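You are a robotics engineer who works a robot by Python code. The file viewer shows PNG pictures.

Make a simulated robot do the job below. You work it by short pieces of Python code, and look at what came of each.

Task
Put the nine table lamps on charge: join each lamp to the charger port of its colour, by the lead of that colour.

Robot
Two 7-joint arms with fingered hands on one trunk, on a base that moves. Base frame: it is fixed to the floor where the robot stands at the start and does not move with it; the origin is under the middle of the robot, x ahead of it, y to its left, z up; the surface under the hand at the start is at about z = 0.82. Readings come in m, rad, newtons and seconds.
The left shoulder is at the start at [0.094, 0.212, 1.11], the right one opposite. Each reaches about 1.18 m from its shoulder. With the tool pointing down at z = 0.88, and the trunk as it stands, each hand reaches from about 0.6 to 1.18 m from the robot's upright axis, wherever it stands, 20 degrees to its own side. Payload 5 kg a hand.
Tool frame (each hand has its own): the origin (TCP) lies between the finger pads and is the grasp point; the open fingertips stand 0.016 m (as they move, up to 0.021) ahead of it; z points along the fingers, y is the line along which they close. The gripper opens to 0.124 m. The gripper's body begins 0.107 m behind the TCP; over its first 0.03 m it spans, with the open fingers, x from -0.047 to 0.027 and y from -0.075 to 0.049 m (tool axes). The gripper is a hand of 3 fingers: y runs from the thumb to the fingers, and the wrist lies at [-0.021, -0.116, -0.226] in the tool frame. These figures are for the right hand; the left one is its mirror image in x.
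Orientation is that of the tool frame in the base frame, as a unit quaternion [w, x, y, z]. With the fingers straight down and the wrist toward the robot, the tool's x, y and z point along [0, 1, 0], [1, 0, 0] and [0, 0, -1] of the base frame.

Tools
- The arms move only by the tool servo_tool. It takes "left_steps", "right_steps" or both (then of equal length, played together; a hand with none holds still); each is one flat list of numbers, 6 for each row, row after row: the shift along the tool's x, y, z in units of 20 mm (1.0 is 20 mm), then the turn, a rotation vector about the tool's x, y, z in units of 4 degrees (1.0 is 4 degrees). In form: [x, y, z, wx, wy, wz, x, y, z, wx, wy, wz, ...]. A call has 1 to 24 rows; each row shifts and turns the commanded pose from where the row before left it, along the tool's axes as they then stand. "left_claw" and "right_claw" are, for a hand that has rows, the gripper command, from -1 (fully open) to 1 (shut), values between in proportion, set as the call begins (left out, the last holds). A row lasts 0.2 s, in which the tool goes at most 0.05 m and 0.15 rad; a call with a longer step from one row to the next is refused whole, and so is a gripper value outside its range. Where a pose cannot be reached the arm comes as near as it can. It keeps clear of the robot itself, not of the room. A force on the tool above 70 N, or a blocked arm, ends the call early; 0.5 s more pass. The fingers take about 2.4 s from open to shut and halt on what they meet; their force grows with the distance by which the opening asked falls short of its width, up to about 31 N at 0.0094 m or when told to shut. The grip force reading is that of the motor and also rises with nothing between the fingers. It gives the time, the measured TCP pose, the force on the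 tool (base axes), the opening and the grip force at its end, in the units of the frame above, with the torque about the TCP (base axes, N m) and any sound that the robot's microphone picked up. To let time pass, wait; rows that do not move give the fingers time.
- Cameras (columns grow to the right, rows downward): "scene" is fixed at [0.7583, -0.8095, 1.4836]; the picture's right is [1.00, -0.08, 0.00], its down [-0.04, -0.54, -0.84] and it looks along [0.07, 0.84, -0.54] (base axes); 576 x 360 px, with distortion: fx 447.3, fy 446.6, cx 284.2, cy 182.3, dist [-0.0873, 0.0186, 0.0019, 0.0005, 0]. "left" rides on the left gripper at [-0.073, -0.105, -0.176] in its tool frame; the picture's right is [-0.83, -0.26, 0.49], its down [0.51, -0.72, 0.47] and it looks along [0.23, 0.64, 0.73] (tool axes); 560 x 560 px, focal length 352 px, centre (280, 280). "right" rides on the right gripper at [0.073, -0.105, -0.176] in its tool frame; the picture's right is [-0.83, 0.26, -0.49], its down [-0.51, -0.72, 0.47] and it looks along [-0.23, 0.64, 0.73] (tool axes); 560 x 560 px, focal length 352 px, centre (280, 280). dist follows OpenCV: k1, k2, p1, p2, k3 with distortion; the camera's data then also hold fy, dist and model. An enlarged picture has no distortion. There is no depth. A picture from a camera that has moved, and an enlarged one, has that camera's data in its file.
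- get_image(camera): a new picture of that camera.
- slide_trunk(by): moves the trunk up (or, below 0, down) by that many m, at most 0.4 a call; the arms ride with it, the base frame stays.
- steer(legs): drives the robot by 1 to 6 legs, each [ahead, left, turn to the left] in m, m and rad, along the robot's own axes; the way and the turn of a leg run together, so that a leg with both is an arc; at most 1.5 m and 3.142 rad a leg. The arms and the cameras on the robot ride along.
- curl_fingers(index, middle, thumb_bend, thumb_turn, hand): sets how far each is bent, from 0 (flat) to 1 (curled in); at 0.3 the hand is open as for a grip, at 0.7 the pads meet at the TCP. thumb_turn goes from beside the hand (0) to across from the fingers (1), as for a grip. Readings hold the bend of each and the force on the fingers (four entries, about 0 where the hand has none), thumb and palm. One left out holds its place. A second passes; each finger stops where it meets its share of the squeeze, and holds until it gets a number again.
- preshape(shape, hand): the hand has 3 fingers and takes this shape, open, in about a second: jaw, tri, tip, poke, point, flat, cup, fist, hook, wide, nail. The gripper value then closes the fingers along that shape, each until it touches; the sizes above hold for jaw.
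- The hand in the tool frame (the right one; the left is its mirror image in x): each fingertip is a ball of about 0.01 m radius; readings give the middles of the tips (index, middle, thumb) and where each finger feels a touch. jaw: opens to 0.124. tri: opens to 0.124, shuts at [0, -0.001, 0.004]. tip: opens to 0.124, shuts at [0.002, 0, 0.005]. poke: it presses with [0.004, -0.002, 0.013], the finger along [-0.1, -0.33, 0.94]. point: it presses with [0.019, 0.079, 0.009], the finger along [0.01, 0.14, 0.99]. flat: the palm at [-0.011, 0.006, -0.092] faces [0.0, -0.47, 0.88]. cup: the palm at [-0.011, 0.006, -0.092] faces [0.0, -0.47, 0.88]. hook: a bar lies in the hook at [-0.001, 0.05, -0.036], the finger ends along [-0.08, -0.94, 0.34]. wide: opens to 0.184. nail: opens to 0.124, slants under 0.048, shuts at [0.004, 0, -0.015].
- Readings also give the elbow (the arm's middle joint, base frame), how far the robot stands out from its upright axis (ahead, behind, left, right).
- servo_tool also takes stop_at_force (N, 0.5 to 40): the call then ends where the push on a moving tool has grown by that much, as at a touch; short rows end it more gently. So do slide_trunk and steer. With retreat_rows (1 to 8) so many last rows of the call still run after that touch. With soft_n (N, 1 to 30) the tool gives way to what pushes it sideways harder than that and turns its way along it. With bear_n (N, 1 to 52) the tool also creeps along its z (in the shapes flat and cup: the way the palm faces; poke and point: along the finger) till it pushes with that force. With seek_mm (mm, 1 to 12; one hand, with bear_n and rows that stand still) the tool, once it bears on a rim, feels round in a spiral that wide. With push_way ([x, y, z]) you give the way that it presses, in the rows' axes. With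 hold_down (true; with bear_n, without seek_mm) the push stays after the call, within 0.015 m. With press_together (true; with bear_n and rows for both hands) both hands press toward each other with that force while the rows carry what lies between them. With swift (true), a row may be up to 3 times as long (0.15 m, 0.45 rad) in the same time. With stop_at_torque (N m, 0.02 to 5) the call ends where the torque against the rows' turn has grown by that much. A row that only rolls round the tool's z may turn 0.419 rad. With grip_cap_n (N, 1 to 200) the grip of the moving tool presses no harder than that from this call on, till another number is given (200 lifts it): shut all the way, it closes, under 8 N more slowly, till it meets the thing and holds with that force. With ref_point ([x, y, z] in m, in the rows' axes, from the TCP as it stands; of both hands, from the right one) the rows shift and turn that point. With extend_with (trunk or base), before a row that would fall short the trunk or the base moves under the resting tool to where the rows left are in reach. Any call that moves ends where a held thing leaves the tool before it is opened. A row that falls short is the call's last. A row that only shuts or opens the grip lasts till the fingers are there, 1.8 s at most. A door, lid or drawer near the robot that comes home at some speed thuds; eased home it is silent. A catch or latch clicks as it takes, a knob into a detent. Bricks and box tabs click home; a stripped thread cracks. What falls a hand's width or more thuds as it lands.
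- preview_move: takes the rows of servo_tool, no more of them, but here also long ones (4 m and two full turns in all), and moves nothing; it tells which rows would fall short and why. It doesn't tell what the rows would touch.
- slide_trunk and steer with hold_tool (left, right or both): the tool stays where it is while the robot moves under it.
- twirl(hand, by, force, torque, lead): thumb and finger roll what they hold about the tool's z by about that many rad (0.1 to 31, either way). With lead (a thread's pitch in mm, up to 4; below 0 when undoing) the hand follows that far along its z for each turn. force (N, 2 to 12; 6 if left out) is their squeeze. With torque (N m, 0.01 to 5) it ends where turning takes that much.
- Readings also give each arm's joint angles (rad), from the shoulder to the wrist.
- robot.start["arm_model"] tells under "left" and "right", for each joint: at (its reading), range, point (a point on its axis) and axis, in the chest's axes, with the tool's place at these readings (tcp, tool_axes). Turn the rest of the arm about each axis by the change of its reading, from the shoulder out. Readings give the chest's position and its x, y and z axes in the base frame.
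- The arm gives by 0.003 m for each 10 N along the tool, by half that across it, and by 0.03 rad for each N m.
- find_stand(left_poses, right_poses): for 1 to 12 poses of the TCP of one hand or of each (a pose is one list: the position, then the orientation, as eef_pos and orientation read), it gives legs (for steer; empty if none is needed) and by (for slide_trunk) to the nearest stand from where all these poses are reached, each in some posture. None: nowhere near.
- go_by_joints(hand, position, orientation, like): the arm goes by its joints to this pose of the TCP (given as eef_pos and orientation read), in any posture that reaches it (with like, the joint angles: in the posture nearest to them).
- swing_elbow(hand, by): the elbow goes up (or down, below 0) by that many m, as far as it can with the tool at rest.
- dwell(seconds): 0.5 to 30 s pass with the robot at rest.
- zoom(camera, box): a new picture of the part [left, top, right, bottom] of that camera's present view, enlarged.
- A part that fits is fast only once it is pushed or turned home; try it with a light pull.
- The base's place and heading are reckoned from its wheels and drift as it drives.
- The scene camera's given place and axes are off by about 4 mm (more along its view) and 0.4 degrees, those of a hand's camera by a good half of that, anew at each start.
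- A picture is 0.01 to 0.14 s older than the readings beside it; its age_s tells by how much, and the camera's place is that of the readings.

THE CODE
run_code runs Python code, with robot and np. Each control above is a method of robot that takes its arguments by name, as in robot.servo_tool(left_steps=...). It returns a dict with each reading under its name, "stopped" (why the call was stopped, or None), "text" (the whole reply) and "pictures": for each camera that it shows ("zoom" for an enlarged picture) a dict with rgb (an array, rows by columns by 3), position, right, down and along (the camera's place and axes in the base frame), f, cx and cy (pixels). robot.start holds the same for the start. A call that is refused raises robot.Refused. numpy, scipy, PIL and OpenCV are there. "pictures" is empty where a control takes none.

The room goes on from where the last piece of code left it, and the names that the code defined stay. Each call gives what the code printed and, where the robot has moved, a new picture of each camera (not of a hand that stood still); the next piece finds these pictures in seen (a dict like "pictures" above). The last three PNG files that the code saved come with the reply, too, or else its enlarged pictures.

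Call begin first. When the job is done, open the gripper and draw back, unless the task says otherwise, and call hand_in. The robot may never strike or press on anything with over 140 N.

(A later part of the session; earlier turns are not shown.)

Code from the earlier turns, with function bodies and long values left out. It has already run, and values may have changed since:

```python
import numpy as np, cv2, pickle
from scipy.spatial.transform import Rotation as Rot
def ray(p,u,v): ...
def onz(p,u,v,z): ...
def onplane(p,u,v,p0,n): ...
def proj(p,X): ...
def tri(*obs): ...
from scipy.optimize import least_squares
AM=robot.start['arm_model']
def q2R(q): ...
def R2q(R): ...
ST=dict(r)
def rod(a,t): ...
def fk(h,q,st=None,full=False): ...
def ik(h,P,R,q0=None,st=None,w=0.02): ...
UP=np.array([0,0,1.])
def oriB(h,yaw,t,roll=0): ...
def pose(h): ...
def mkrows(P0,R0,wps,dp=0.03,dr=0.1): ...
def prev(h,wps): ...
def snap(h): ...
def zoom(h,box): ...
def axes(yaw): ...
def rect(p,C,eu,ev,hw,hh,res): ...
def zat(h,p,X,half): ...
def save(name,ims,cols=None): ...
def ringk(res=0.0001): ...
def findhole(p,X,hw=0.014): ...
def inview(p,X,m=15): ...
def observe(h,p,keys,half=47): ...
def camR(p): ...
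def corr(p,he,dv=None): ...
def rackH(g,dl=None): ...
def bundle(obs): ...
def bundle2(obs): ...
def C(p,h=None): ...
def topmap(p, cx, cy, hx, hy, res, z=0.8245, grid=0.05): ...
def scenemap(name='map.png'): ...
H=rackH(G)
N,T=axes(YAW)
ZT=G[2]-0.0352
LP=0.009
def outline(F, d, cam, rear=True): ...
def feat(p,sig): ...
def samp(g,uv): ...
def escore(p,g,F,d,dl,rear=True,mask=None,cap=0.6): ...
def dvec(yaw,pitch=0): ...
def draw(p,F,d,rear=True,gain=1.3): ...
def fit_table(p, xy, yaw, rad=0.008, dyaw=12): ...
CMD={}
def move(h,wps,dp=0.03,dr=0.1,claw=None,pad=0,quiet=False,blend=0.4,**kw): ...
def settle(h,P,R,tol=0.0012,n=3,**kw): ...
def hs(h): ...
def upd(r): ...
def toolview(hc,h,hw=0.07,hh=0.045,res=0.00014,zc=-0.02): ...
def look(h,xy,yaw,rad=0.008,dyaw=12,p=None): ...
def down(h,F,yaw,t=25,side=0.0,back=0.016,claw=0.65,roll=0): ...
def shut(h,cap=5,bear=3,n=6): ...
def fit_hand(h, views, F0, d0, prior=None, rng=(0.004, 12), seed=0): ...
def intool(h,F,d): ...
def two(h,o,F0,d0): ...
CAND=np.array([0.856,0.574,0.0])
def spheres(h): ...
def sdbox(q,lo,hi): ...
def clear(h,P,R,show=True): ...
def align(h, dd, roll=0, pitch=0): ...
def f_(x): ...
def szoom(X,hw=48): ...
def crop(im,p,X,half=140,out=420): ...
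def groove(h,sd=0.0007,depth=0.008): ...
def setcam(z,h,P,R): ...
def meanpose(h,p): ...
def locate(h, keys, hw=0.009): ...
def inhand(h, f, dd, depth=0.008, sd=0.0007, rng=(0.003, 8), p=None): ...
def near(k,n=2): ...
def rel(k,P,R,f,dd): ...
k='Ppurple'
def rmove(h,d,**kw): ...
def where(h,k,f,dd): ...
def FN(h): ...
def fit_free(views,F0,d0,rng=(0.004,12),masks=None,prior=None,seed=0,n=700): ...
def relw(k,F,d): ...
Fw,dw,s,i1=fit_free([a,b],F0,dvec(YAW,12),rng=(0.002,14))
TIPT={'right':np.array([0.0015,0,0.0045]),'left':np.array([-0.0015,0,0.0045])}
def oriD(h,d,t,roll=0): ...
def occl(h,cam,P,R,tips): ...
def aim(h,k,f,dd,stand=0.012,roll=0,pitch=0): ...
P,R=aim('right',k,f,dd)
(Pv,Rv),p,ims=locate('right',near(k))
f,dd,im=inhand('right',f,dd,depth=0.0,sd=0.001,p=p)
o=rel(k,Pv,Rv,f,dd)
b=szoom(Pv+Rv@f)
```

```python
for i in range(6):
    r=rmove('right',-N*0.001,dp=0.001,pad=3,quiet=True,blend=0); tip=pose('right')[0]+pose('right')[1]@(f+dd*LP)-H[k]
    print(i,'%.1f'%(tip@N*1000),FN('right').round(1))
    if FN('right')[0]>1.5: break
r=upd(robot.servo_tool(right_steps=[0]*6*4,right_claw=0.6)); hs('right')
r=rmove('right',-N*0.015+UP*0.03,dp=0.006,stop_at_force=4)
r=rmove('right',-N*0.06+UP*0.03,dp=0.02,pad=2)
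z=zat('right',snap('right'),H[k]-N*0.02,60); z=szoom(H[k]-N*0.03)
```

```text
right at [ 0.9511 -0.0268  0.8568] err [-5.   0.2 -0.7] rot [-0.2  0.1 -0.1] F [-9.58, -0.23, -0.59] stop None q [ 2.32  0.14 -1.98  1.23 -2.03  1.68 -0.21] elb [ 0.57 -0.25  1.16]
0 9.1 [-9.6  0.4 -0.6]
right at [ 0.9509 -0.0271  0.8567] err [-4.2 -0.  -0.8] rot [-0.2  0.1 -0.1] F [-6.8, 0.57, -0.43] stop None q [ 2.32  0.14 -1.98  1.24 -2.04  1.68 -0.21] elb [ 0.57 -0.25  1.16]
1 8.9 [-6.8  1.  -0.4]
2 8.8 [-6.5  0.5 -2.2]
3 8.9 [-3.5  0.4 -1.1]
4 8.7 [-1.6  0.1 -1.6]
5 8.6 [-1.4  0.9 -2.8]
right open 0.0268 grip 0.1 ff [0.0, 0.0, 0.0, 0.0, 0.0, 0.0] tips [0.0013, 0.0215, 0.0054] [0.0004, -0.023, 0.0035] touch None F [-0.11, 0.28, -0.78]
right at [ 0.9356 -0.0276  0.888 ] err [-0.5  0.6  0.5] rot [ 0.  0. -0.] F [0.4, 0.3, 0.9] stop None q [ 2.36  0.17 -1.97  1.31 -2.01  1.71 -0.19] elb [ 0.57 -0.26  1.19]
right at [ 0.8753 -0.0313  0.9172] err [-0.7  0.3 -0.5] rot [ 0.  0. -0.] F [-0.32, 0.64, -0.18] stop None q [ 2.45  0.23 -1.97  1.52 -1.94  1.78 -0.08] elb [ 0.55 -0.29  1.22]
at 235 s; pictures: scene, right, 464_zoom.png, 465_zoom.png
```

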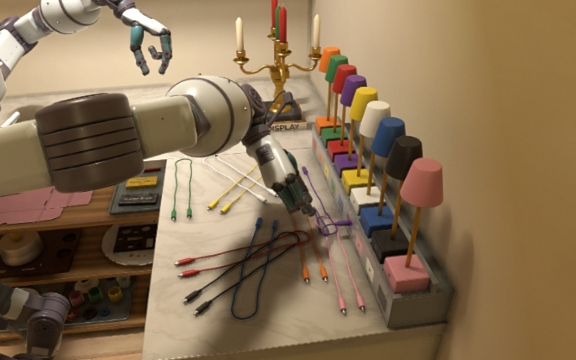

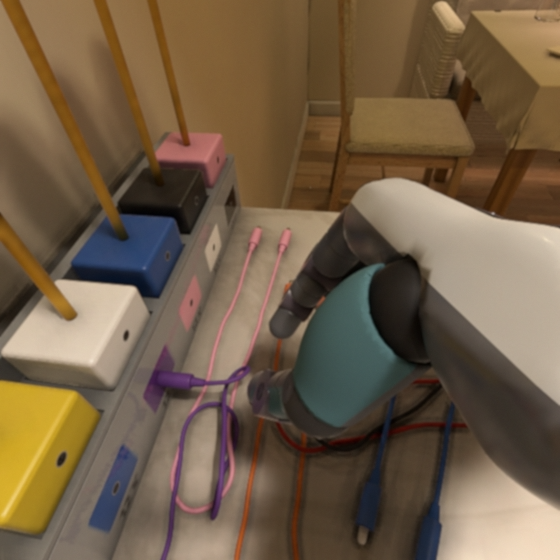

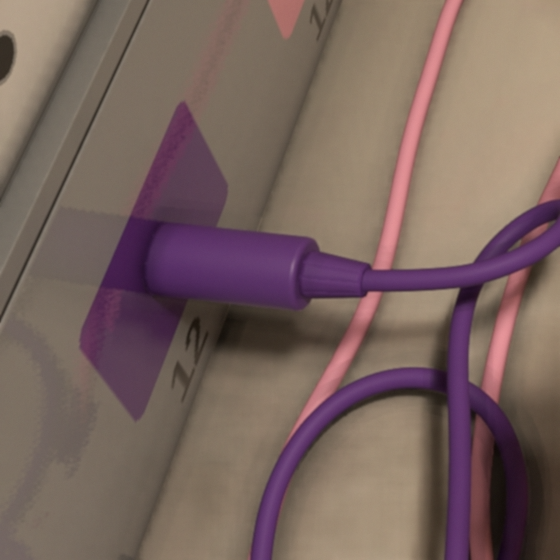

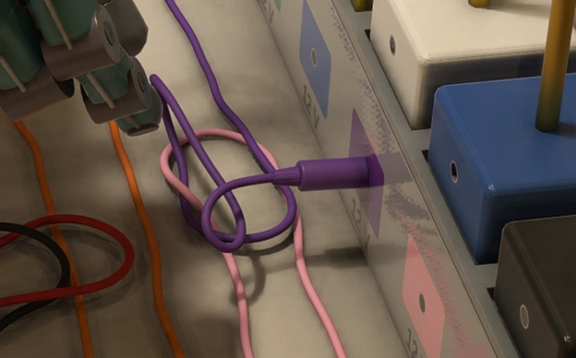

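```python
def caps(h,shape,gap):
    s=1 if h=='right' else -1; g=(gap-0.014)/2
    if shape=='nail':
        I=[((0.006,0.0158+g,-0.0142),0.0095),((0.007,0.038+g*0.9,-0.0205),0.0112),((0.008,0.058+g*0.6,-0.0475),0.0125),((0.008,0.036,-0.10),0.014)]
        Tt=[((0.003,-0.0164-g,-0.0162),0.0102),((0.002,-0.045-g*0.9,-0.026),0.0125),((0.002,-0.053-g*0.5,-0.065),0.018),((0.003,-0.05,-0.10),0.027)]
    else:
        I=[((0.003,0.0167+g,0.005),0.0095),((0.005,0.0285+g*0.85,-0.0125),0.0112),((0.007,0.0395+g*0.5,-0.0445),0.0125),((0.008,0.036,-0.10),0.014)]
        Tt=[((0,-0.017-g,0.0045),0.0102),((0,-0.031-g*0.8,-0.021),0.0125),((0.002,-0.042-g*0.5,-0.062),0.018),((0.003,-0.05,-0.10),0.027)]
    M=[((-0.013,-0.004,-0.057),0.009),((-0.015,0.005,-0.035),0.0112),((-0.016,0.040,-0.034),0.0125),((-0.018,0.037,-0.10),0.014)]
    B=[((-0.004,0.02,-0.115),0.028),((-0.004,-0.03,-0.14),0.036),((-0.008,-0.07,-0.175),0.045),((-0.021,-0.116,-0.226),0.062)]
    K=[((-0.0,-0.115,-0.215),0.022),((0.076,-0.114,-0.186),0.023)]
    Cs=[];rs=[];ns=[]
    for n,ch in (('I',I),('T',Tt),('M',M),('B',B),('K',K)):
        for j in range(len(ch)-1):
            for t in np.linspace(0,1,7):
                Cs.append(np.array(ch[j][0])*(1-t)+t*np.array(ch[j+1][0])); rs.append(ch[j][1]*(1-t)+t*ch[j+1][1]); ns.append(n+str(j))
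    return np.array(Cs)*[s,1,1],np.array(rs),ns
def gapAB(A,PA,RA,ga,B,PB,RB_,gb):
    a,ra,na=caps(A,'nail',ga); b,rb,nb=caps(B,'tip',gb)
    D=np.linalg.norm((PA+a@RA.T)[:,None]-(PB+b@RB_.T)[None],axis=2)-ra[:,None]-rb[None]
    o={}
    for i,j in zip(*np.where(D<0.03)): o[na[i]+'-'+nb[j]]=min(o.get(na[i]+'-'+nb[j],99),round(D[i,j]*1000,1))
    return sorted(o.items(),key=lambda t:t[1])[:5]
def oriA(h,yaw,roll=0,t=0):
    d=dvec(yaw); return rod(d,np.radians(roll))@oriB(h,yaw+180,-t)
SA,SB=0.006,0.020
GA={'right':np.array([0.0045,0,-0.009]),'left':np.array([-0.0045,0,-0.009])}   # plug axis under the nails' pinch
def other(h): return 'left' if h=='right' else 'right'
def hposes(A,Fh,yaw,rho,lean=38):
    B=other(A); sg=1 if A=='right' else -1; d=dvec(yaw)
    RA=oriA(A,yaw,sg*rho); RBb=oriB(B,yaw,lean,sg*(rho-90))
    return Fh-d*SA-RA@GA[A],RA,Fh-d*SB-RBb@TIPT[B],RBb
qL=[2.3,0.8,-1.7,1.9,-2.0,1.0,-1.0]; qR=[2.0,0.8,-1.2,2.0,-2.0,1.5,-2.0]
PA,RA,PB,RBb=hposes('right',np.array([0.76,0.05,0.93]),-30,30); print(gapAB('right',PA,RA,0.005,'left',PB,RBb,0.005)); print(gapAB('right',PA,RA,0.005,'left',PB,RBb,0.024))
for yaw in (-75,-50,-25,0):
    for rho in (15,35,55):
        PA,RA,PB,RBb=hposes('right',np.array([0.76,0.05,0.93]),yaw,rho)
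        a=ik('right',PA,RA,qR); b=ik('left',PB,RBb,qL)
        print(yaw,rho,'A',a[0].round(2),round(a[1],3),fk('right',a[0],full=True)[2][3].round(2),'B',b[0].round(2),round(b[1],3),fk('left',b[0],full=True)[2][3].round(2))
```

```text
[('I0-T0', np.float64(0.0)), ('T0-T0', np.float64(0.3)), ('I0-I0', np.float64(4.2)), ('T0-I0', np.float64(7.3)), ('I1-T0', np.float64(10.5))]
[('T0-T0', np.float64(4.5)), ('I0-T0', np.float64(5.2)), ('I0-I0', np.float64(12.0)), ('I1-T0', np.float64(13.9)), ('I1-T1', np.float64(14.0))]
-75 15 A [ 2.2   0.59 -1.59  2.03 -2.44  1.26 -1.8 ] 0.0 [ 0.51 -0.45  1.12] B [ 2.07  0.73 -1.44  1.41 -0.94  1.47 -1.64] 0.0 [0.47 0.5  1.07]
-75 35 A [ 2.7   0.39 -2.3   2.15 -2.86  1.13 -0.99] 0.001 [ 0.5  -0.37  1.31] B [ 2.04  0.8  -1.35  1.62 -1.25  1.33 -1.61] 0.0 [0.45 0.53 1.07]
-75 55 A [ 0.95  0.16 -0.37  2.15 -2.86  0.8  -3.  ] 0.014 [ 0.28 -0.28  0.67] B [ 2.01  0.87 -1.29  1.82 -1.58  1.21 -1.55] 0.0 [0.43 0.55 1.06]
-50 15 A [ 2.15  0.69 -1.53  1.98 -2.19  0.88 -2.34] 0.0 [ 0.49 -0.49  1.1 ] B [ 1.91  0.89 -1.25  1.72 -1.18  1.21 -1.13] 0.0 [0.41 0.56 1.03]
-50 35 A [ 1.72  0.73 -1.18  2.09 -2.65  0.77 -2.3 ] 0.0 [ 0.44 -0.51  0.95] B [ 1.97  0.9  -1.28  1.87 -1.51  1.2  -1.02] 0.0 [0.41 0.57 1.05]
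-50 55 A [ 1.16  0.53 -0.67  2.1  -2.82  0.55 -2.68] 0.0 [ 0.34 -0.43  0.76] B [ 2.04  0.9  -1.34  2.02 -1.86  1.25 -0.91] 0.0 [0.42 0.56 1.07]
-25 15 A [ 2.42  0.68 -1.88  1.86 -1.57  0.46 -3.  ] 0.003 [ 0.48 -0.49  1.19] B [ 1.82  0.97 -1.17  2.   -1.56  1.03 -0.48] 0.0 [0.38 0.59 1.02]
-25 35 A [ 2.44  0.74 -2.06  1.89 -2.3  -0.05 -2.34] 0.0 [ 0.46 -0.51  1.19] B [ 1.99  0.92 -1.31  2.07 -1.82  1.21 -0.36] 0.0 [0.41 0.57 1.06]
-25 55 A [ 1.88  0.84 -1.51  1.88 -2.4  -0.15 -2.56] 0.0 [ 0.43 -0.54  1.01] B [ 2.16  0.83 -1.49  2.13 -2.03  1.4  -0.29] 0.0 [0.44 0.54 1.11]
0 15 A [ 2.79  0.34 -2.52  1.61 -2.78 -0.65 -1.75] 0.0 [ 0.49 -0.35  1.35] B [ 1.85  0.94 -1.24  2.19 -2.04  1.08  0.28] 0.0 [0.39 0.58 1.02]
0 35 A [ 2.56  0.56 -2.29  1.61 -2.69 -0.69 -1.98] 0.0 [ 0.49 -0.44  1.24] B [ 2.11  0.83 -1.47  2.17 -2.04  1.35  0.29] 0.0 [0.44 0.54 1.09]
0 55 A [ 2.28  0.66 -2.04  1.57 -2.58 -0.81 -2.19] 0.0 [ 0.49 -0.48  1.13] B [ 2.34  0.67 -1.69  2.12 -2.01  1.56  0.29] 0.0 [0.49 0.48 1.17]
at 235 s; pictures: none, as the robot has not moved
```

```python
def hoverA(h,xy,yaw,z=0.075,ahead=0.045,**kw):
    return move(h,[(np.r_[np.array(xy)+dvec(yaw)[:2]*ahead,ZT+z],oriA(h,yaw))],pad=2,**kw)
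r=move('right',[([0.80,-0.03,0.97],oriB('right',30,20)),([0.68,0.02,0.95],oriA('right',-90))],dp=0.035,claw=0.7,quiet=True)
r=hoverA('right',(0.595,0.085),-88)
p=snap('right'); F,yaw,s,im=look('right',(0.596,0.08),-88,p=p); Fb,yawb,s,im2=look('right',(0.558,0.077),-88,p=p)
save('a.png',[im,im2]); save('b.png',topmap(C(p,'right'),0.68,0.18,0.17,0.2,0.0006))
```

```text
right at [0.5977 0.0421 0.8936] err [ 1.1  2.1 -0.7] rot [-0.2  0.1 -0.2] F [-0.3, 0.14, 0.07] stop None q [ 2.61  0.46 -1.97  2.28 -2.06  1.32 -1.25] elb [ 0.5  -0.39  1.28]
plug front [0.6018 0.0703 0.8252] yaw -85.8 score 0.78
plug front [0.5636 0.0674 0.8252] yaw -86.9 score 0.72
at 241 s; pictures: scene, right, a.png, b.png
```

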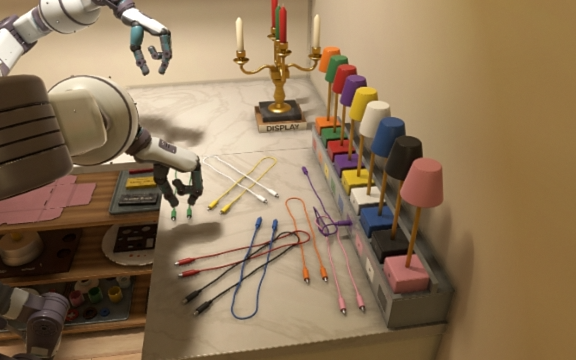

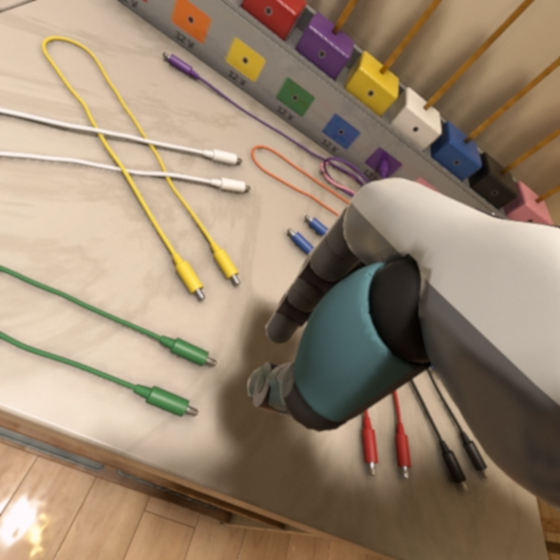

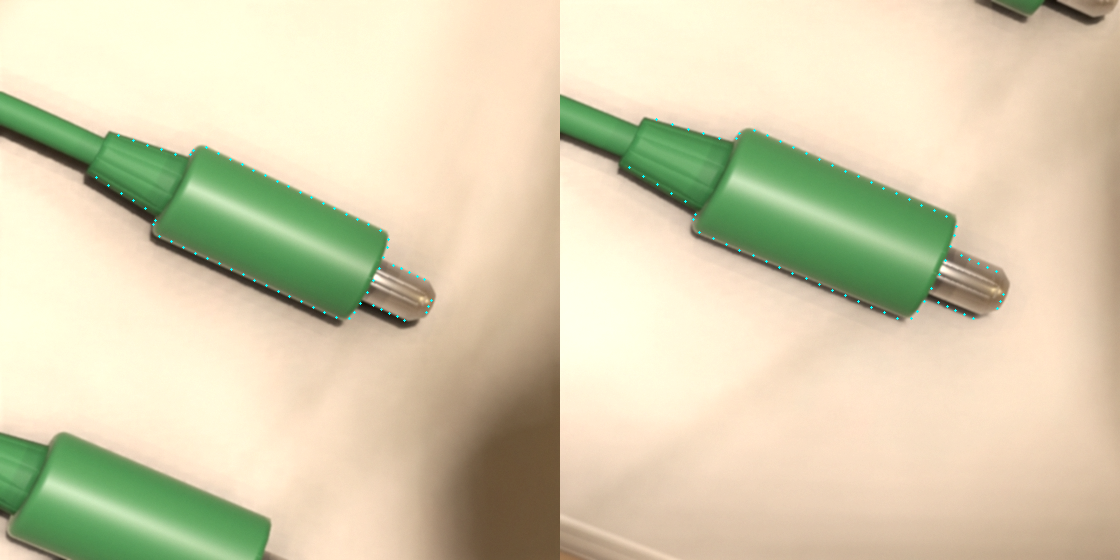

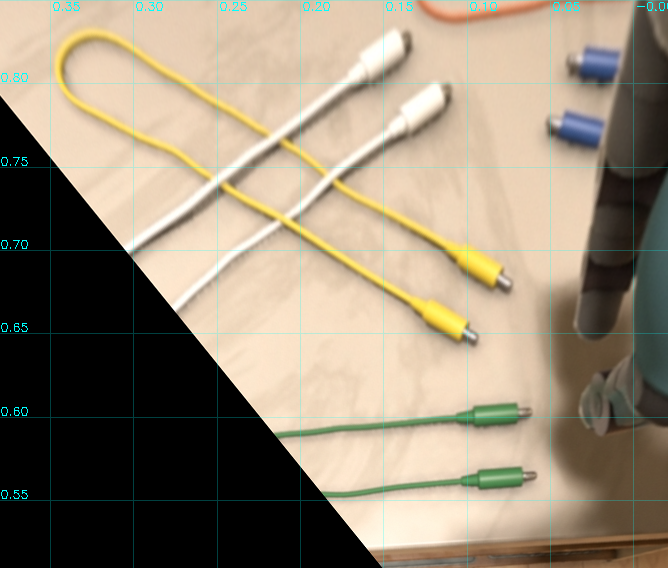

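```python
def touchdown(h,P,R,claw,high=0.04):
    # P: TCP where the fingers should stand on the table
    r=move(h,[(P+UP*high,R)],claw=claw,quiet=True)
    if r['stopped']: return r
    r=move(h,[(P+UP*0.018,R)],dp=0.011,quiet=True,pad=1)
    r=settle(h,P+UP*0.018,R)
    r=move(h,[(P+UP*0.004,R)],dp=0.0035,quiet=True,stop_at_force=3)
    if not r['stopped']: r=move(h,[(P-UP*0.004,R)],dp=0.0008,stop_at_force=2,quiet=True)
    print('down: off plan',((pose(h)[0]-P)*1000).round(1),'touch',ST.get(h+'_touch'))
    return r
def move(h,wps,dp=0.03,dr=0.1,claw=None,pad=0,quiet=False,blend=0.4,**kw):
    P0,R0=CMD.get(h) or pose(h)
    rows=mkrows(P0,R0,wps,dp,dr)+[np.zeros(6)]*pad
    Pc,Rc=P0,R0
    for a,b in wps:
        if a is not None: Pc=np.asarray(a,float)
        if b is not None: Rc=b
    for i in range(0,len(rows),24):
        a={h+'_steps':[float(x) for x in np.concatenate(rows[i:i+24])]}
        if claw is not None: a[h+'_claw']=claw
        r=upd(robot.servo_tool(**a,**kw))
        if r['stopped']: break
    P,R=pose(h); w=Rot.from_matrix(R@Rc.T).as_rotvec()
    if r['stopped'] or 'bear_n' in kw or 'soft_n' in kw or np.linalg.norm(P-Pc)>0.012: CMD[h]=(P,R)
    else: CMD[h]=(Pc+blend*(P-Pc),Rot.from_rotvec(w*blend).as_matrix()@Rc)
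    expected=r['stopped'] and 'as much as was asked' in r['stopped'] and quiet
    if not expected and (not quiet or r['stopped'] or np.linalg.norm(P-Pc)>0.007 or np.linalg.norm(w)>0.03):
        print(h,'at',P,'err',((P-Pc)*1000).round(1),'rot',np.degrees(w).round(1),'F',r.get(h+'_mean force',r[h+'_wrist_force']),'stop',(r['stopped'] or '')[:90],'q',np.round(r[h+'_joint angles'],2),'elb',np.round(r[h+'_elbow'],2))
    for l in r['text'].split('\n'):
        if 'sound' in l or 'heard' in l: print('!!',l)
    return r
R=oriA('right',yaw); P=F-dvec(yaw)*0.013; P[2]=ZT+0.0165; P-=R[:,0]*0.0015
r=touchdown('right',P,R,0.7)
r=shut('right',cap=4,bear=2,n=3)
r=rmove('right',UP*0.003,dp=0.003,quiet=True); hs('right')
if not r['stopped']:
    r=rmove('right',np.array([0.01,-0.05,0]),dp=0.008); hs('right')
z=zoom('right',[215,290,335,410])
```

```text
down: off plan [-0.5 -0.2  1. ] touch None
None [0.6004 0.0816 0.8368]
right open 0.0045 grip 3.8 ff [4.3, 0.0, 0.1, 0.1, 4.2, 0.1] tips [0.0031, 0.0126, 0.0052] [-0.0007, -0.0126, 0.0043] touch [[0.0023, 0.0063, 0.0087], None, [0.001, -0.0061, 0.0075]] F [-0.27, -0.2, 1.05]
right open 0.0044 grip 4.1 ff [3.8, 0.0, 0.0, 0.1, 3.5, 0.0] tips [0.0039, 0.0122, 0.0052] [-0.0007, -0.0126, 0.0043] touch [[0.0025, 0.0059, 0.0078], None, [0.0014, -0.0044, 0.009]] F [-0.6, -0.6, 0.4]
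right at [0.6116 0.0324 0.8386] err [ 1.1  1.  -0.6] rot [0. 0. 0.] F [0.6, -0.1, 0.0] stop  q [ 2.52  0.48 -2.04  2.26 -2.2   1.27 -1.26] elb [ 0.51 -0.4   1.24]
right open 0.0044 grip 4.1 ff [3.7, 0.1, 0.1, 0.0, 3.5, 0.1] tips [0.0039, 0.0122, 0.0052] [-0.0007, -0.0126, 0.0043] touch [[0.0036, 0.0063, 0.0093], None, [0.001, -0.0051, 0.0088]] F [0.6, -0.1, 0.0]
at 251 s; pictures: scene, right, 483_zoom.png
```

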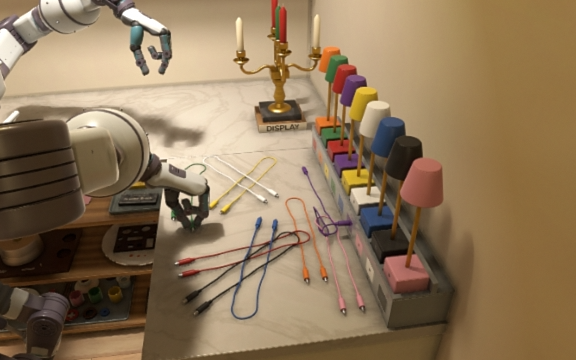

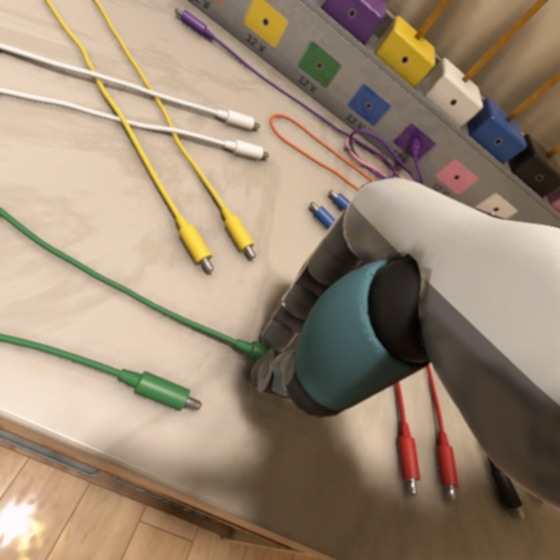

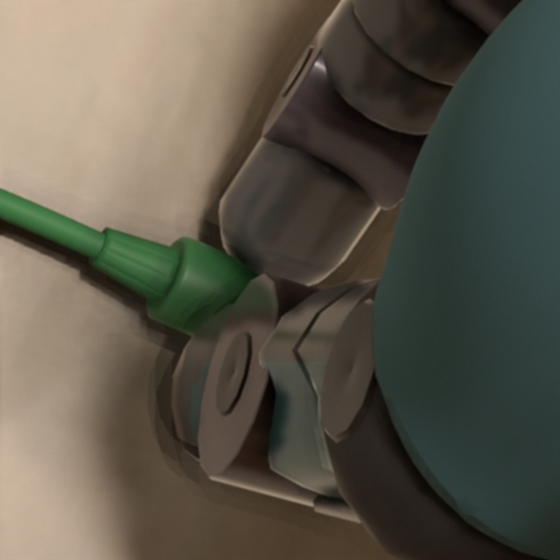

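```python
r=rmove('right',UP*0.004,dp=0.002,quiet=True); hs('right')
za=zoom('right',[215,290,335,410])
for i in range(3):
    r=upd(robot.dwell(seconds=5)); hs('right')
zb=zoom('right',[215,290,335,410])
```

```text
right open 0.0044 grip 4.0 ff [3.7, 0.0, 0.0, 0.0, 3.6, 0.0] tips [0.0039, 0.0122, 0.0052] [-0.0007, -0.0126, 0.0043] touch [[0.0025, 0.0061, 0.0086], None, [0.0004, -0.0054, 0.0085]] F [0.6, -0.2, -0.5]
right open 0.0015 grip 4.4 ff [0.0, 0.0, 0.0, 0.0, 0.0, 0.0] tips [0.0037, 0.008, 0.0042] [0.0006, -0.0079, 0.0022] touch None F [0.15, -0.02, 0.21]
right open 0.0015 grip 3.6 ff [0.0, 0.1, 0.0, 0.0, 0.0, 0.0] tips [0.0037, 0.008, 0.0042] [0.0006, -0.0079, 0.0022] touch None F [0.15, -0.1, 0.36]
right open 0.0015 grip 3.6 ff [0.0, 0.1, 0.0, 0.0, 0.0, 0.0] tips [0.0037, 0.008, 0.0042] [0.0006, -0.0079, 0.0022] touch None F [0.05, -0.13, 0.24]
at 267 s; pictures: scene, right, 486_zoom.png, 490_zoom.png
```

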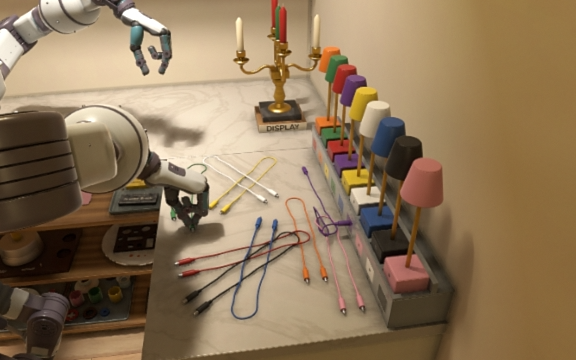

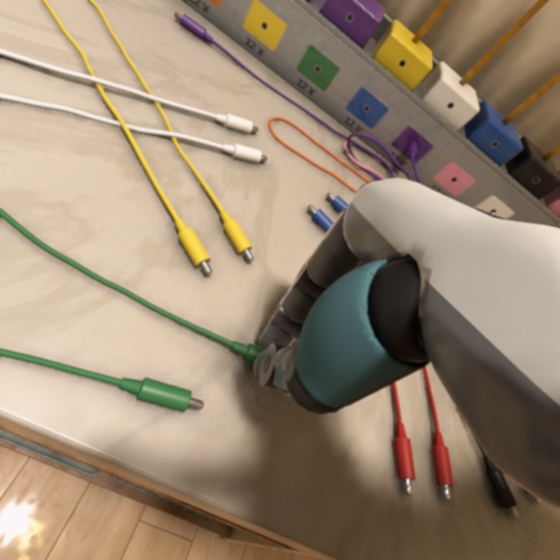

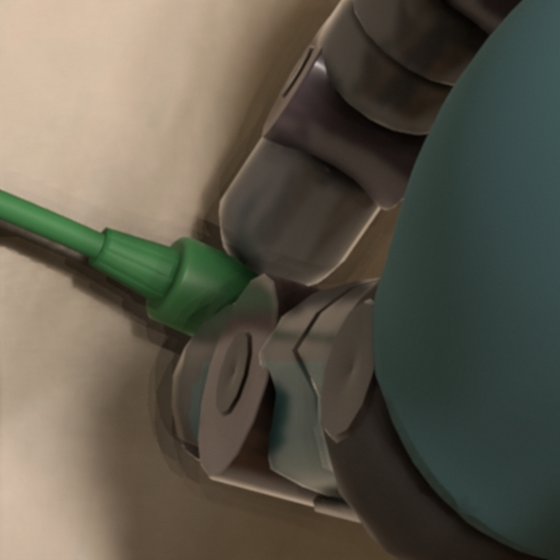

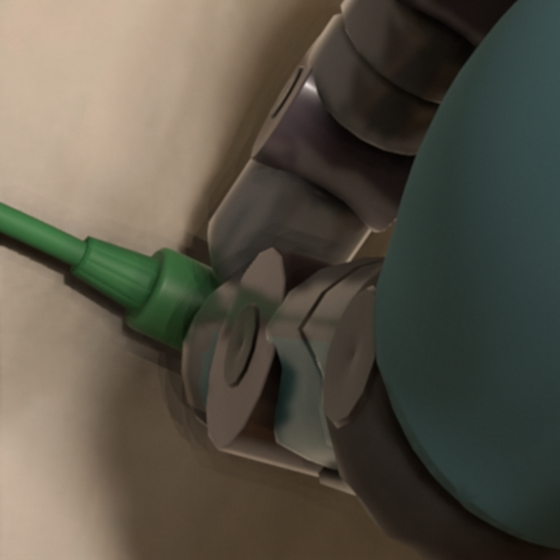

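```python
def shape(h,s,claw=None):
    if ST[h+'_shape']!=s: upd(robot.preshape(shape=s,hand=h))
def nailpick(h,F,yaw,lift=0.03):
    R=oriA(h,yaw); P=F-dvec(yaw)*SA-R[:,0]*GA[h][0]; P[2]=ZT-0.0045
    r=touchdown(h,P,R,0.65)
    if r['stopped'] and 'as much as was asked' not in r['stopped']: return None
    if pose(h)[0][2]-P[2]>0.0035: print('too high'); return None
    r=shut(h,cap=5,bear=3,n=4)
    Pg,Rg=pose(h); f,dd=Rg.T@(F-Pg),Rg.T@dvec(yaw)
    r=rmove(h,UP*0.006,dp=0.003,quiet=True,claw=1.0,grip_cap_n=14)
    if r['stopped']: return None
    r=rmove(h,UP*(lift-0.006),dp=0.008,quiet=True,pad=1); hs(h)
    if r['stopped']: return None
    return np.array([f[0],0,GA[h][2]]),dd
r=rmove('right',UP*0.03,claw=0.65,quiet=True)
r=hoverA('right',(0.612,0.034),-86); shape('right','nail')
upd(robot.servo_tool(right_steps=[0]*12,right_claw=0.65))
F,yaw,s,im=look('right',(0.612,0.034),-82)
g=nailpick('right',F,yaw); print(g)
z=zoom('right',[215,290,335,410]); z=szoom(F+UP*0.03)
```

```text
right at [ 0.6152 -0.0111  0.8941] err [ 0.1 -0.2 -0.2] rot [-0.1 -0.1  0.1] F [0.38, -0.48, 0.25] stop  q [ 2.63  0.6  -2.02  2.31 -2.09  1.25 -1.37] elb [ 0.47 -0.45  1.27]
plug front [0.6134 0.0224 0.8252] yaw -82.7 score 0.78
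down: off plan [ 0.1  0.1 -0.4] touch [[0.0103, 0.0152, -0.0044], None, None]
None [0.6132 0.0227 0.8146]
right open 0.0062 grip 4.5 ff [5.4, 0.0, 0.0, 0.0, 3.6, 0.1] tips [0.0062, 0.0113, -0.0145] [0.0033, -0.0153, -0.017] touch [[0.0075, 0.0049, -0.0102], None, [0.0033, -0.0068, -0.0137]] F [0.43, -0.42, 2.68]
right open 0.0044 grip 13.8 ff [12.2, 0.0, 0.1, 0.0, 11.3, 0.1] tips [0.0049, 0.011, -0.0141] [0.003, -0.0144, -0.0164] touch [[0.004, 0.0046, -0.0104], None, [0.0034, -0.0071, -0.0131]] F [0.2, -0.9, -0.8]
(array([-0.0003,  0.    , -0.009 ]), array([-1.    ,  0.0052, -0.0015]))
at 282 s; pictures: scene, right, 497_zoom.png, 506_zoom.png, 507_zoom.png
```

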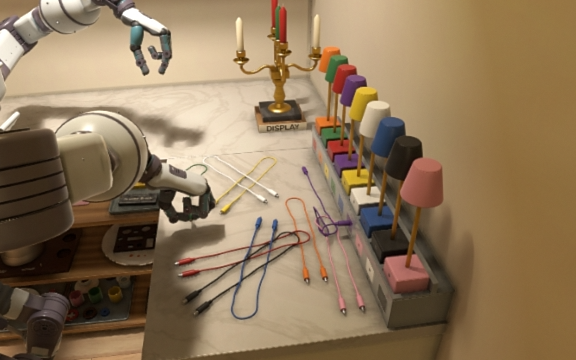

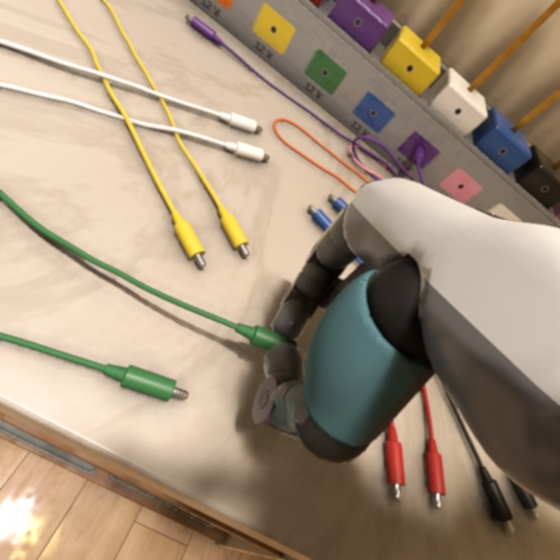

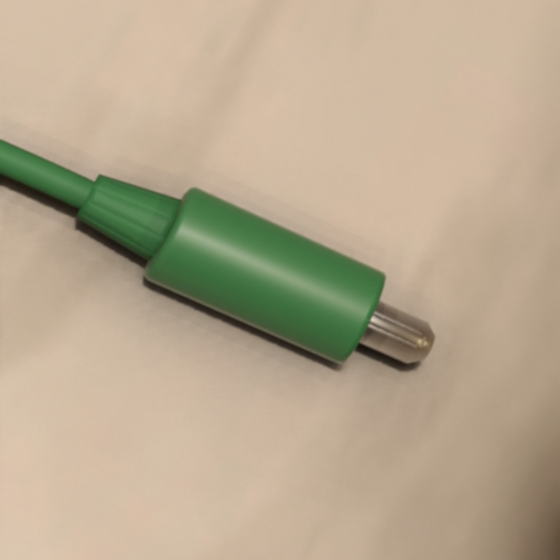

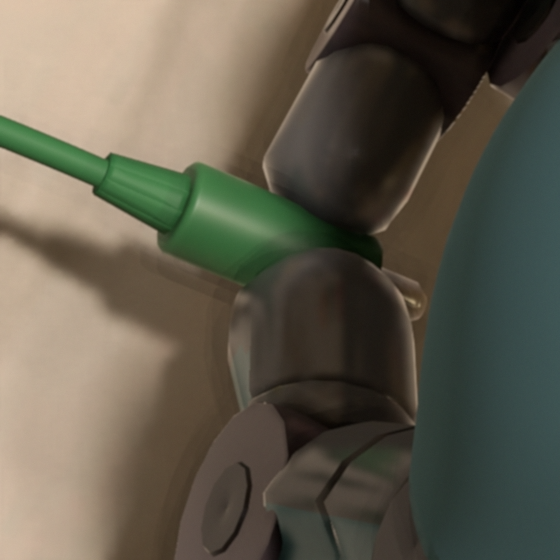

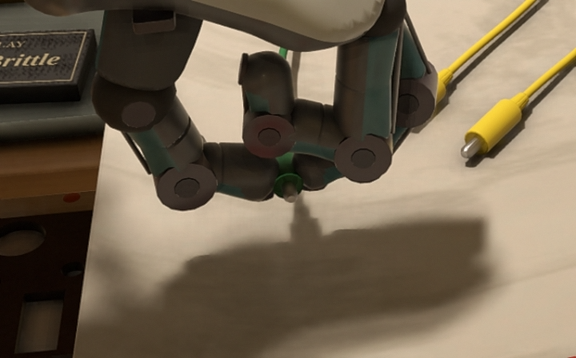

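```python
def armclear(h,P,R,q0=None):
    q,ep,er,mg=ik(h,P,R,q0); pts=fk(h,q,full=True)[2]; e,w=pts[3],pts[5]
    seg=e[None]+np.linspace(0,1,12)[:,None]*(w-e)[None]
    dc=np.linalg.norm((seg-CAND)[:,:2],axis=1).min()-0.165-0.07
    print(h,'ik',q.round(2),'miss %.4f'%ep,'forearm to candlestick %.3f'%dc,'elbow',e.round(2)); return q
def handmask(cam,hands):
    Cs=[];rr=[]
    for h,(P,R) in hands.items():
        tp=np.array(ST[h+'_fingertips']); c,r_,_=caps(h,ST[h+'_shape'],tp[0][1]-tp[2][1]-0.019)
        keep=np.linalg.norm(P+c@R.T-cam,axis=1)>r_+0.03
        Cs.append((P+c@R.T)[keep]); rr.append(r_[keep])
    Cs=np.vstack(Cs); rr=np.concatenate(rr)
    def m(X):
        v=X-cam; L=np.linalg.norm(v,axis=1); v=v/L[:,None]; q=Cs-cam
        t=v@q.T; d2=(q*q).sum(1)[None]-t*t
        return (~((d2<rr**2)&(t<L[:,None]+0.002)&(t>0)).any(1)).astype(float)
    return m
def bside(A,F,d,RA,lean=38):
    # receiving hand's pose for a plug at F,d held by A
    B=other(A); l=RA[:,1]-d*(d@RA[:,1]); l/=np.linalg.norm(l)      # toward A's index side
    t=np.radians(lean); z=-l*np.cos(t)+d*np.sin(t); x=d*np.cos(t)+l*np.sin(t)
    if B=='left': x=-x
    R=np.c_[x,np.cross(z,x),z]
    return F-d*SB-R@TIPT[B],R,l
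A,B='right','left'; fA,dA=g
Fh=np.array([0.73,0.02,0.925]); RA=oriA(A,-55,15); PA=Fh-RA@fA
PB,RBb,l=bside(A,Fh,RA@dA,RA); print(RBb-hposes(A,Fh,-55,15)[3]); armclear(A,PA,RA); armclear(B,PB+l*0.1,RBb,qL); clear(B,PB+l*0.1,RBb)
r=move(A,[(pose(A)[0]+UP*0.05,None),(PA,RA)],dp=0.02,dr=0.07,pad=1); hs(A)
```

```text
[[-0.0011  0.0009  0.0047]
 [-0.0047 -0.0012 -0.0017]
 [-0.0022  0.      0.0017]]
right ik [ 2.09  0.75 -1.48  2.09 -2.29  0.99 -2.22] miss 0.0000 forearm to candlestick 0.478 elbow [ 0.47 -0.51  1.08]
left ik [ 2.    0.82 -1.31  1.5  -1.06  1.32 -1.33] miss 0.0000 forearm to candlestick 0.020 elbow [0.44 0.54 1.06]
clear [(42, 'cam', 'shade'), (51, 'wrist', 'cand'), (64, 'stalk', 'shade'), (75, 'cam', 'pole')] [(72, 'pip', 'table')]
right at [0.7307 0.0217 0.9174] err [-1.   0.1  1.1] rot [-0.  -0.4  0. ] F [-1.2, 0.2, -0.1] stop  q [ 2.56  0.69 -2.04  2.09 -2.34  0.69 -1.87] elb [ 0.46 -0.49  1.24]
right open 0.0038 grip 14.0 ff [11.9, 0.0, 0.1, 0.0, 10.7, 0.0] tips [0.0057, 0.0115, -0.0149] [0.0042, -0.0141, -0.0171] touch [[0.0037, 0.0037, -0.0114], None, [0.0042, -0.0069, -0.0126]] F [-1.2, 0.2, -0.1]
at 285 s; pictures: scene, right
```

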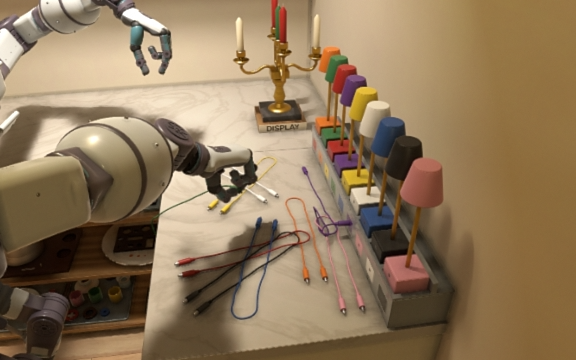

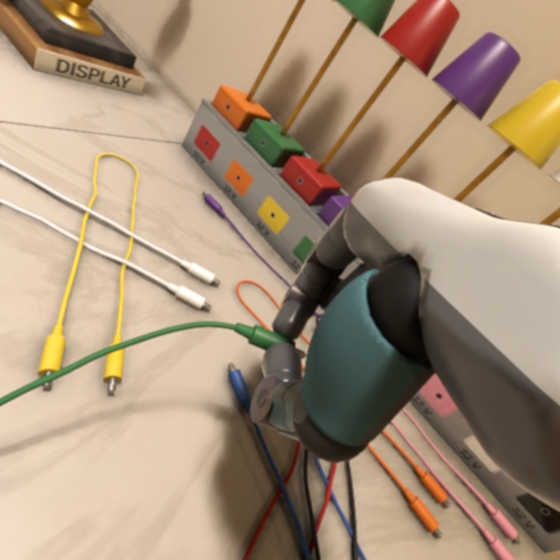

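```python
def pathcheck(h,wps,ikc=True,show=True):
    P0,R0=CMD.get(h) or pose(h); worst=(999,); wg=(999,); wc=9; q=np.array(ST[h+'_joint angles']); miss=0
    o=other(h); Po,Ro=pose(o); co,ro,no=caps(o,ST[o+'_shape'],0.006); co=Po+co@Ro.T
    pts=fk(o,ST[o+'_joint angles'],full=True)[2]; co=np.vstack([co,pts[3]+np.linspace(0,1,10)[:,None]*(pts[5]-pts[3])]); ro=np.r_[ro,[0.065]*10]; no=no+['arm']*10
    ch,rh,nh=caps(h,ST[h+'_shape'],0.024)
    for P1,R1 in wps:
        P1=P0 if P1 is None else np.asarray(P1,float); R1=R0 if R1 is None else R1
        w=Rot.from_matrix(R0.T@R1).as_rotvec(); n=int(max(np.linalg.norm(P1-P0)/0.03,np.linalg.norm(w)/0.15))+1
        for s in np.arange(1,n+1)/n:
            P=P0+(P1-P0)*s; R=R0@Rot.from_rotvec(w*s).as_matrix()
            worst=min(worst,clear(h,P,R,False)[0])
            D=np.linalg.norm((P+ch@R.T)[:,None]-co[None],axis=2)-rh[:,None]-ro[None]; i,j=np.unravel_index(D.argmin(),D.shape); wg=min(wg,(round(D.min()*1000),nh[i],no[j]))
            if ikc:
                q,ep,er,mg=ik(h,P,R,q); miss=max(miss,ep,er*0.1); pt=fk(h,q,full=True)[2]
                seg=pt[3]+np.linspace(0,1,10)[:,None]*(pt[5]-pt[3]); wc=min(wc,np.linalg.norm((seg-CAND)[:,:2],axis=1).min()-0.235)
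        P0,R0=P1,R1
    if show: print('path',h,'room',worst,'other hand',wg,'forearm-cand %.3f'%wc,'ik miss %.3f'%miss,q.round(2))
    return worst[0],wg[0],wc,miss
def safemove(h,wps,minroom=8,mingap=5,**kw):
    a,b,c,m=pathcheck(h,wps,show=False)
    if a<minroom or b<mingap or c<0 or m>0.012:
        pathcheck(h,wps); raise RuntimeError('path not clear')
    r=move(h,wps,**kw)
    if r['stopped']: raise RuntimeError(r['stopped'])
    return r
def fit2(A,F0,d0,rng=(0.003,7),sdp=0.003):
    B=other(A); hands={}; views=[]
    for h in (A,B):
        p=snap(h); hands[h]=meanpose(h,p); pc=setcam(p,h,*hands[h]); views.append(setcam(zat(h,pc,F0-d0*0.015,50),h,*hands[h]))
    ms=[]
    for v in views:
        w=handmask(v['position'],hands)(outline(F0,d0,v['position'])[0]); ms.append(lambda X,w=w:w)
    pr=lambda F,d:0.01*(np.sum((F-d*0.006-F0+d0*0.006)**2)/sdp**2+np.sum((d-d0)**2)/0.1**2)
    F,d,s,_=fit_free(views,F0,d0,rng=rng,masks=ms,prior=pr,n=500); ims=[]
    for v,m in zip(views,ms):
        im=np.clip(v['rgb']*1.3,0,255).astype(np.uint8).copy(); O=outline(F,d,v['position'])[0]
        for (u,w),k in zip(proj(v,O),m(O)): cv2.circle(im,(int(u),int(w)),1,(0,255,255) if k else (255,0,0),-1)
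        ims.append(im)
    print('two-view fit %.2f'%s,'shift in A axes',(hands[A][1].T@(F-F0)*1000).round(1),'dir',(hands[A][1].T@d).round(3))
    return F,d,hands,ims
P,R=pose(A); PB,RBb,l=bside(A,P+R@fA,R@dA,R)
r=safemove(B,[(PB+l*0.07-R@dA*0.05+UP*0.03,RBb),(PB+l*0.03,RBb)],claw=0.6,dp=0.03,pad=2); hs(A)
P,R=pose(A); Fw,dw,hands,ims=fit2(A,P+R@fA,R@dA); save('a.png',ims)
```

```text
path left room (38, 'wrist', 'cand') other hand (-4, 'T0', 'I1') forearm-cand 0.028 ik miss 0.000 [-0.63  2.33  1.05  1.69 -0.64  0.91 -1.5 ]
Traceback (most recent call last):
  File "code51", line 43, in <module>
    r=safemove(B,[(PB+l*0.07-R@dA*0.05+UP*0.03,RBb),(PB+l*0.03,RBb)],claw=0.6,dp=0.03,pad=2); hs(A)
  File "code51", line 23, in safemove
    pathcheck(h,wps); raise RuntimeError('path not clear')
                      ^^^^^^^^^^^^^^^^^^^^^^^^^^^^^^^^^^^^
RuntimeError: path not clear
at 285 s; pictures: none, as the robot has not moved
```

```python
def ik(h,P,R,q0=None,st=None,w=0.02):
    rg=np.array(AM[h]['range']); mid=rg.mean(1); half=(rg[:,1]-rg[:,0])/2
    q0=np.clip(np.array(q0 if q0 is not None else (st or ST)[h+'_joint angles']),rg[:,0]+1e-3,rg[:,1]-1e-3)
    def f(q):
        p,Rr=fk(h,q,st)
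        return np.r_[(p-P)*10,Rot.from_matrix(Rr@R.T).as_rotvec()*2,w*((q-mid)/half)**3,0.02*(q-q0),0.01*(q[0]-2.2)]
    s=least_squares(f,q0,bounds=(rg[:,0],rg[:,1]),max_nfev=30)
    e=f(s.x)
    return s.x,np.linalg.norm(e[:3])/10,np.linalg.norm(e[3:6])/2,np.min(np.minimum(s.x-rg[:,0],rg[:,1]-s.x))
zB=RBb[:,2]
wps=[(PB-zB*0.11+UP*0.03,RBb),(PB-zB*0.03,RBb)]
pathcheck(B,wps+[(PB,RBb)]); pathcheck(B,wps)
prev(B,wps)
r=safemove(B,wps[:1],claw=0.6,dp=0.03)
```

```text
path left room (18, 'wrist', 'cand') other hand (5, 'T0', 'T0') forearm-cand 0.008 ik miss 0.000 [ 1.98  0.88 -1.36  1.77 -1.12  1.16 -1.17]
path left room (18, 'wrist', 'cand') other hand (14, 'T0', 'I0') forearm-cand 0.008 ik miss 0.000 [ 1.98  0.91 -1.35  1.74 -1.1   1.19 -1.22]
every row is in reach
left fingertips at the last pose, as now bent (base frame): [[0.732, 0.068, 0.911], [0.728, 0.127, 0.946], [0.72, 0.064, 0.955]]
left at [0.7458 0.1446 0.9776] err [-0.4 -0.2 -1.4] rot [ 0.1  0.3 -0. ] F [-0.4, -0.5, 0.6] stop  q [ 1.98  0.96 -1.24  1.64 -1.05  1.36 -1.3 ] elb [0.39 0.58 1.06]
at 293 s; pictures: scene, left
```

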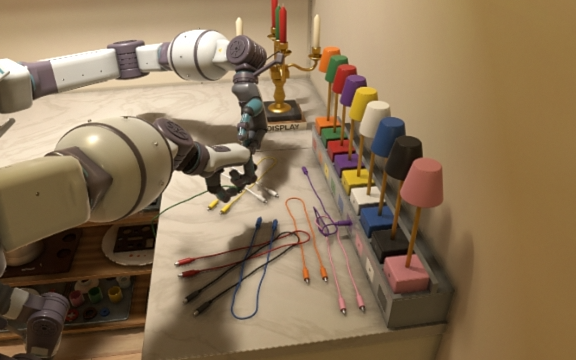

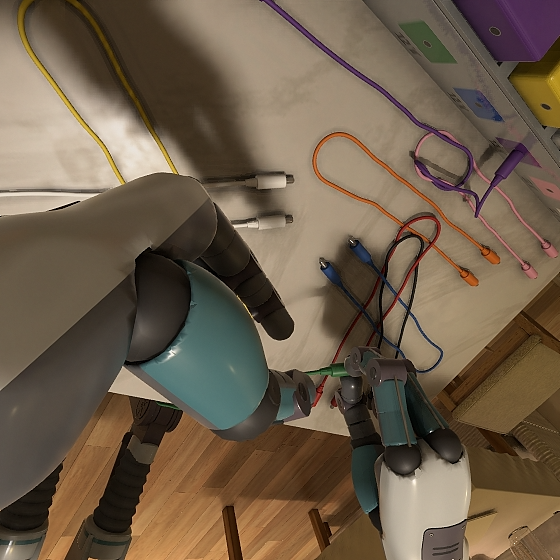

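```python
r=safemove(B,[(PB-zB*0.06+RBb[:,0]*0.012,RBb)],dp=0.02,pad=2); hs(A)
P,R=pose(A); Fw,dw,hands,ims=fit2(A,P+R@fA,R@dA); save('a.png',ims)
```

```text
left at [0.7208 0.1012 0.9371] err [-0.9 -0.1  0.3] rot [0.1 0.1 0.1] F [-0.23, -0.11, -0.11] stop  q [ 1.95  0.95 -1.29  1.74 -1.09  1.25 -1.24] elb [0.39 0.58 1.05]
right open 0.0039 grip 13.6 ff [13.8, 0.1, 0.0, 0.0, 12.3, 0.0] tips [0.0057, 0.0103, -0.0151] [0.0036, -0.0155, -0.0157] touch [[0.0015, 0.0028, -0.0101], None, [0.0033, -0.0069, -0.0123]] F [-0.4, 0.17, 0.32]
two-view fit 1.48 shift in A axes [-1.2 -3.  -3. ] dir [-0.989  0.077 -0.126]
at 299 s; pictures: scene, left, a.png
```

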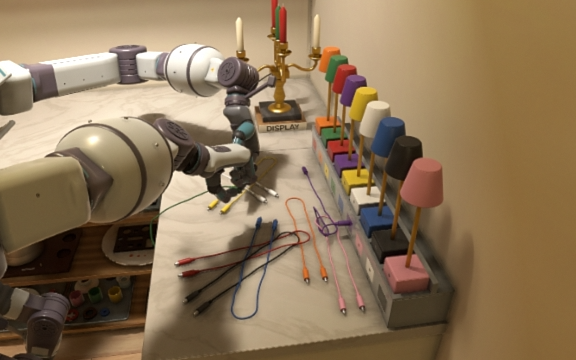

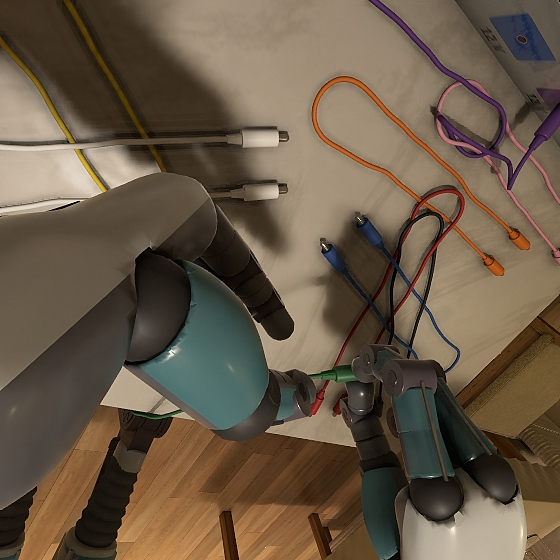

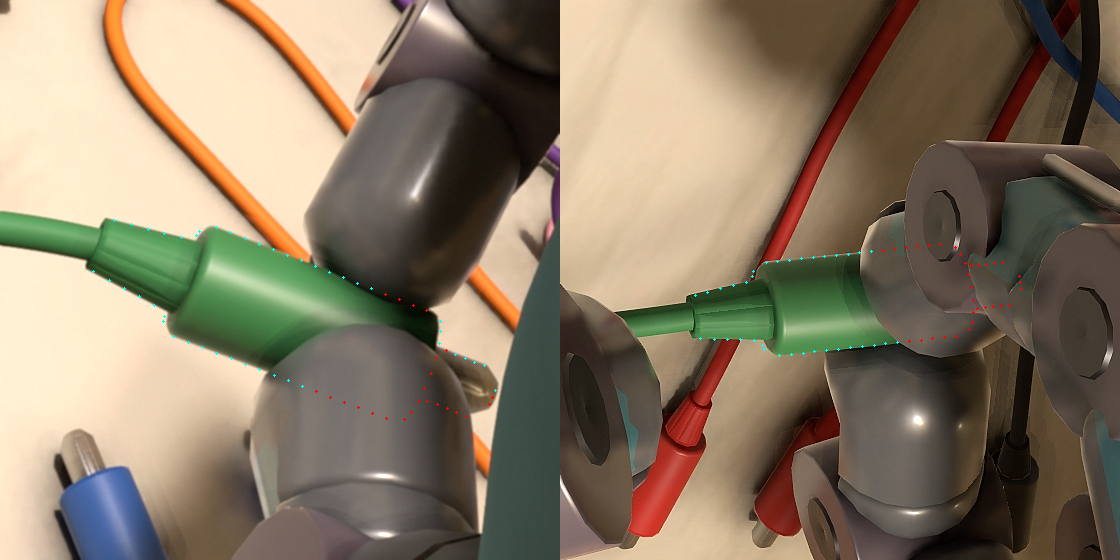

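```python
def relto(h,cur,P,R):
    # the command that takes the tool from its estimated pose cur to P,R
    Pc,Rc=CMD.get(h) or pose(h); return Pc+(P-cur[0]),(R@cur[1].T)@Rc
PB,RBb,l=bside(A,Fw,dw,hands[A][1]); print(gapAB(A,*hands[A],0.005,B,PB,RBb,0.024),gapAB(A,*hands[A],0.005,B,PB,RBb,0.006))
Pc,Rc=relto(B,hands[B],PB,RBb)
r=move(B,[(Pc-Rc[:,2]*0.03,Rc)],dp=0.012,quiet=True)
r=move(B,[(Pc,Rc)],dp=0.005,stop_at_force=3,pad=2); hs(A); hs(B)
Fw,dw,hands,ims=fit2(A,Fw,dw,rng=(0.002,5)); save('a.png',ims)
def inB(B,hands,F,d):
    P,R=hands[B]; f=R.T@(F-P); dd=R.T@d; mid=TIPT[B]; back=(f-mid)@dd; off=f-dd*back-mid
    n=np.cross([0,1,0],dd); n*=np.sign(n[2])/np.linalg.norm(n)
    print('for B: back %.1f across %.1f outward %.1f'%(back*1000,off[1]*1000,off@n*1000)); return f,dd,back,off
fB,dB,back,off=inB(B,hands,Fw,dw)
```

```text
[('T0-T0', np.float64(4.7)), ('I0-T0', np.float64(8.9)), ('T0-I0', np.float64(11.4)), ('I0-I0', np.float64(11.9)), ('M0-T0', np.float64(17.1))] [('T0-T0', np.float64(-0.4)), ('I0-T0', np.float64(3.9)), ('T0-I0', np.float64(4.3)), ('I0-I0', np.float64(5.3)), ('I0-I1', np.float64(14.7))]
left at [0.7157 0.0372 0.9263] err [ 1.2 -0.7  0.8] rot [-0.  -0.2  0. ] F [-0.39, -0.07, 0.08] stop  q [ 1.88  0.92 -1.28  1.83 -1.14  1.03 -1.21] elb [0.4  0.57 1.02]
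right open 0.0039 grip 13.8 ff [13.7, 0.0, 0.1, 0.0, 12.3, 0.0] tips [0.0057, 0.0103, -0.0151] [0.0036, -0.0155, -0.0157] touch [[0.0025, 0.0032, -0.0101], None, [0.0036, -0.0065, -0.0123]] F [0.09, 0.36, -0.32]
left open 0.0255 grip 0.2 ff [0.1, 0.0, 0.0, 0.0, 0.0, 0.0] tips [-0.0022, 0.0221, 0.0059] [0.0003, -0.0235, 0.0034] touch None F [-0.39, -0.07, 0.08]
two-view fit 1.48 shift in A axes [-0.2  0.   0.2] dir [-0.988  0.075 -0.137]
for B: back 19.1 across 1.4 outward 0.2
at 307 s; pictures: scene, left, a.png
```

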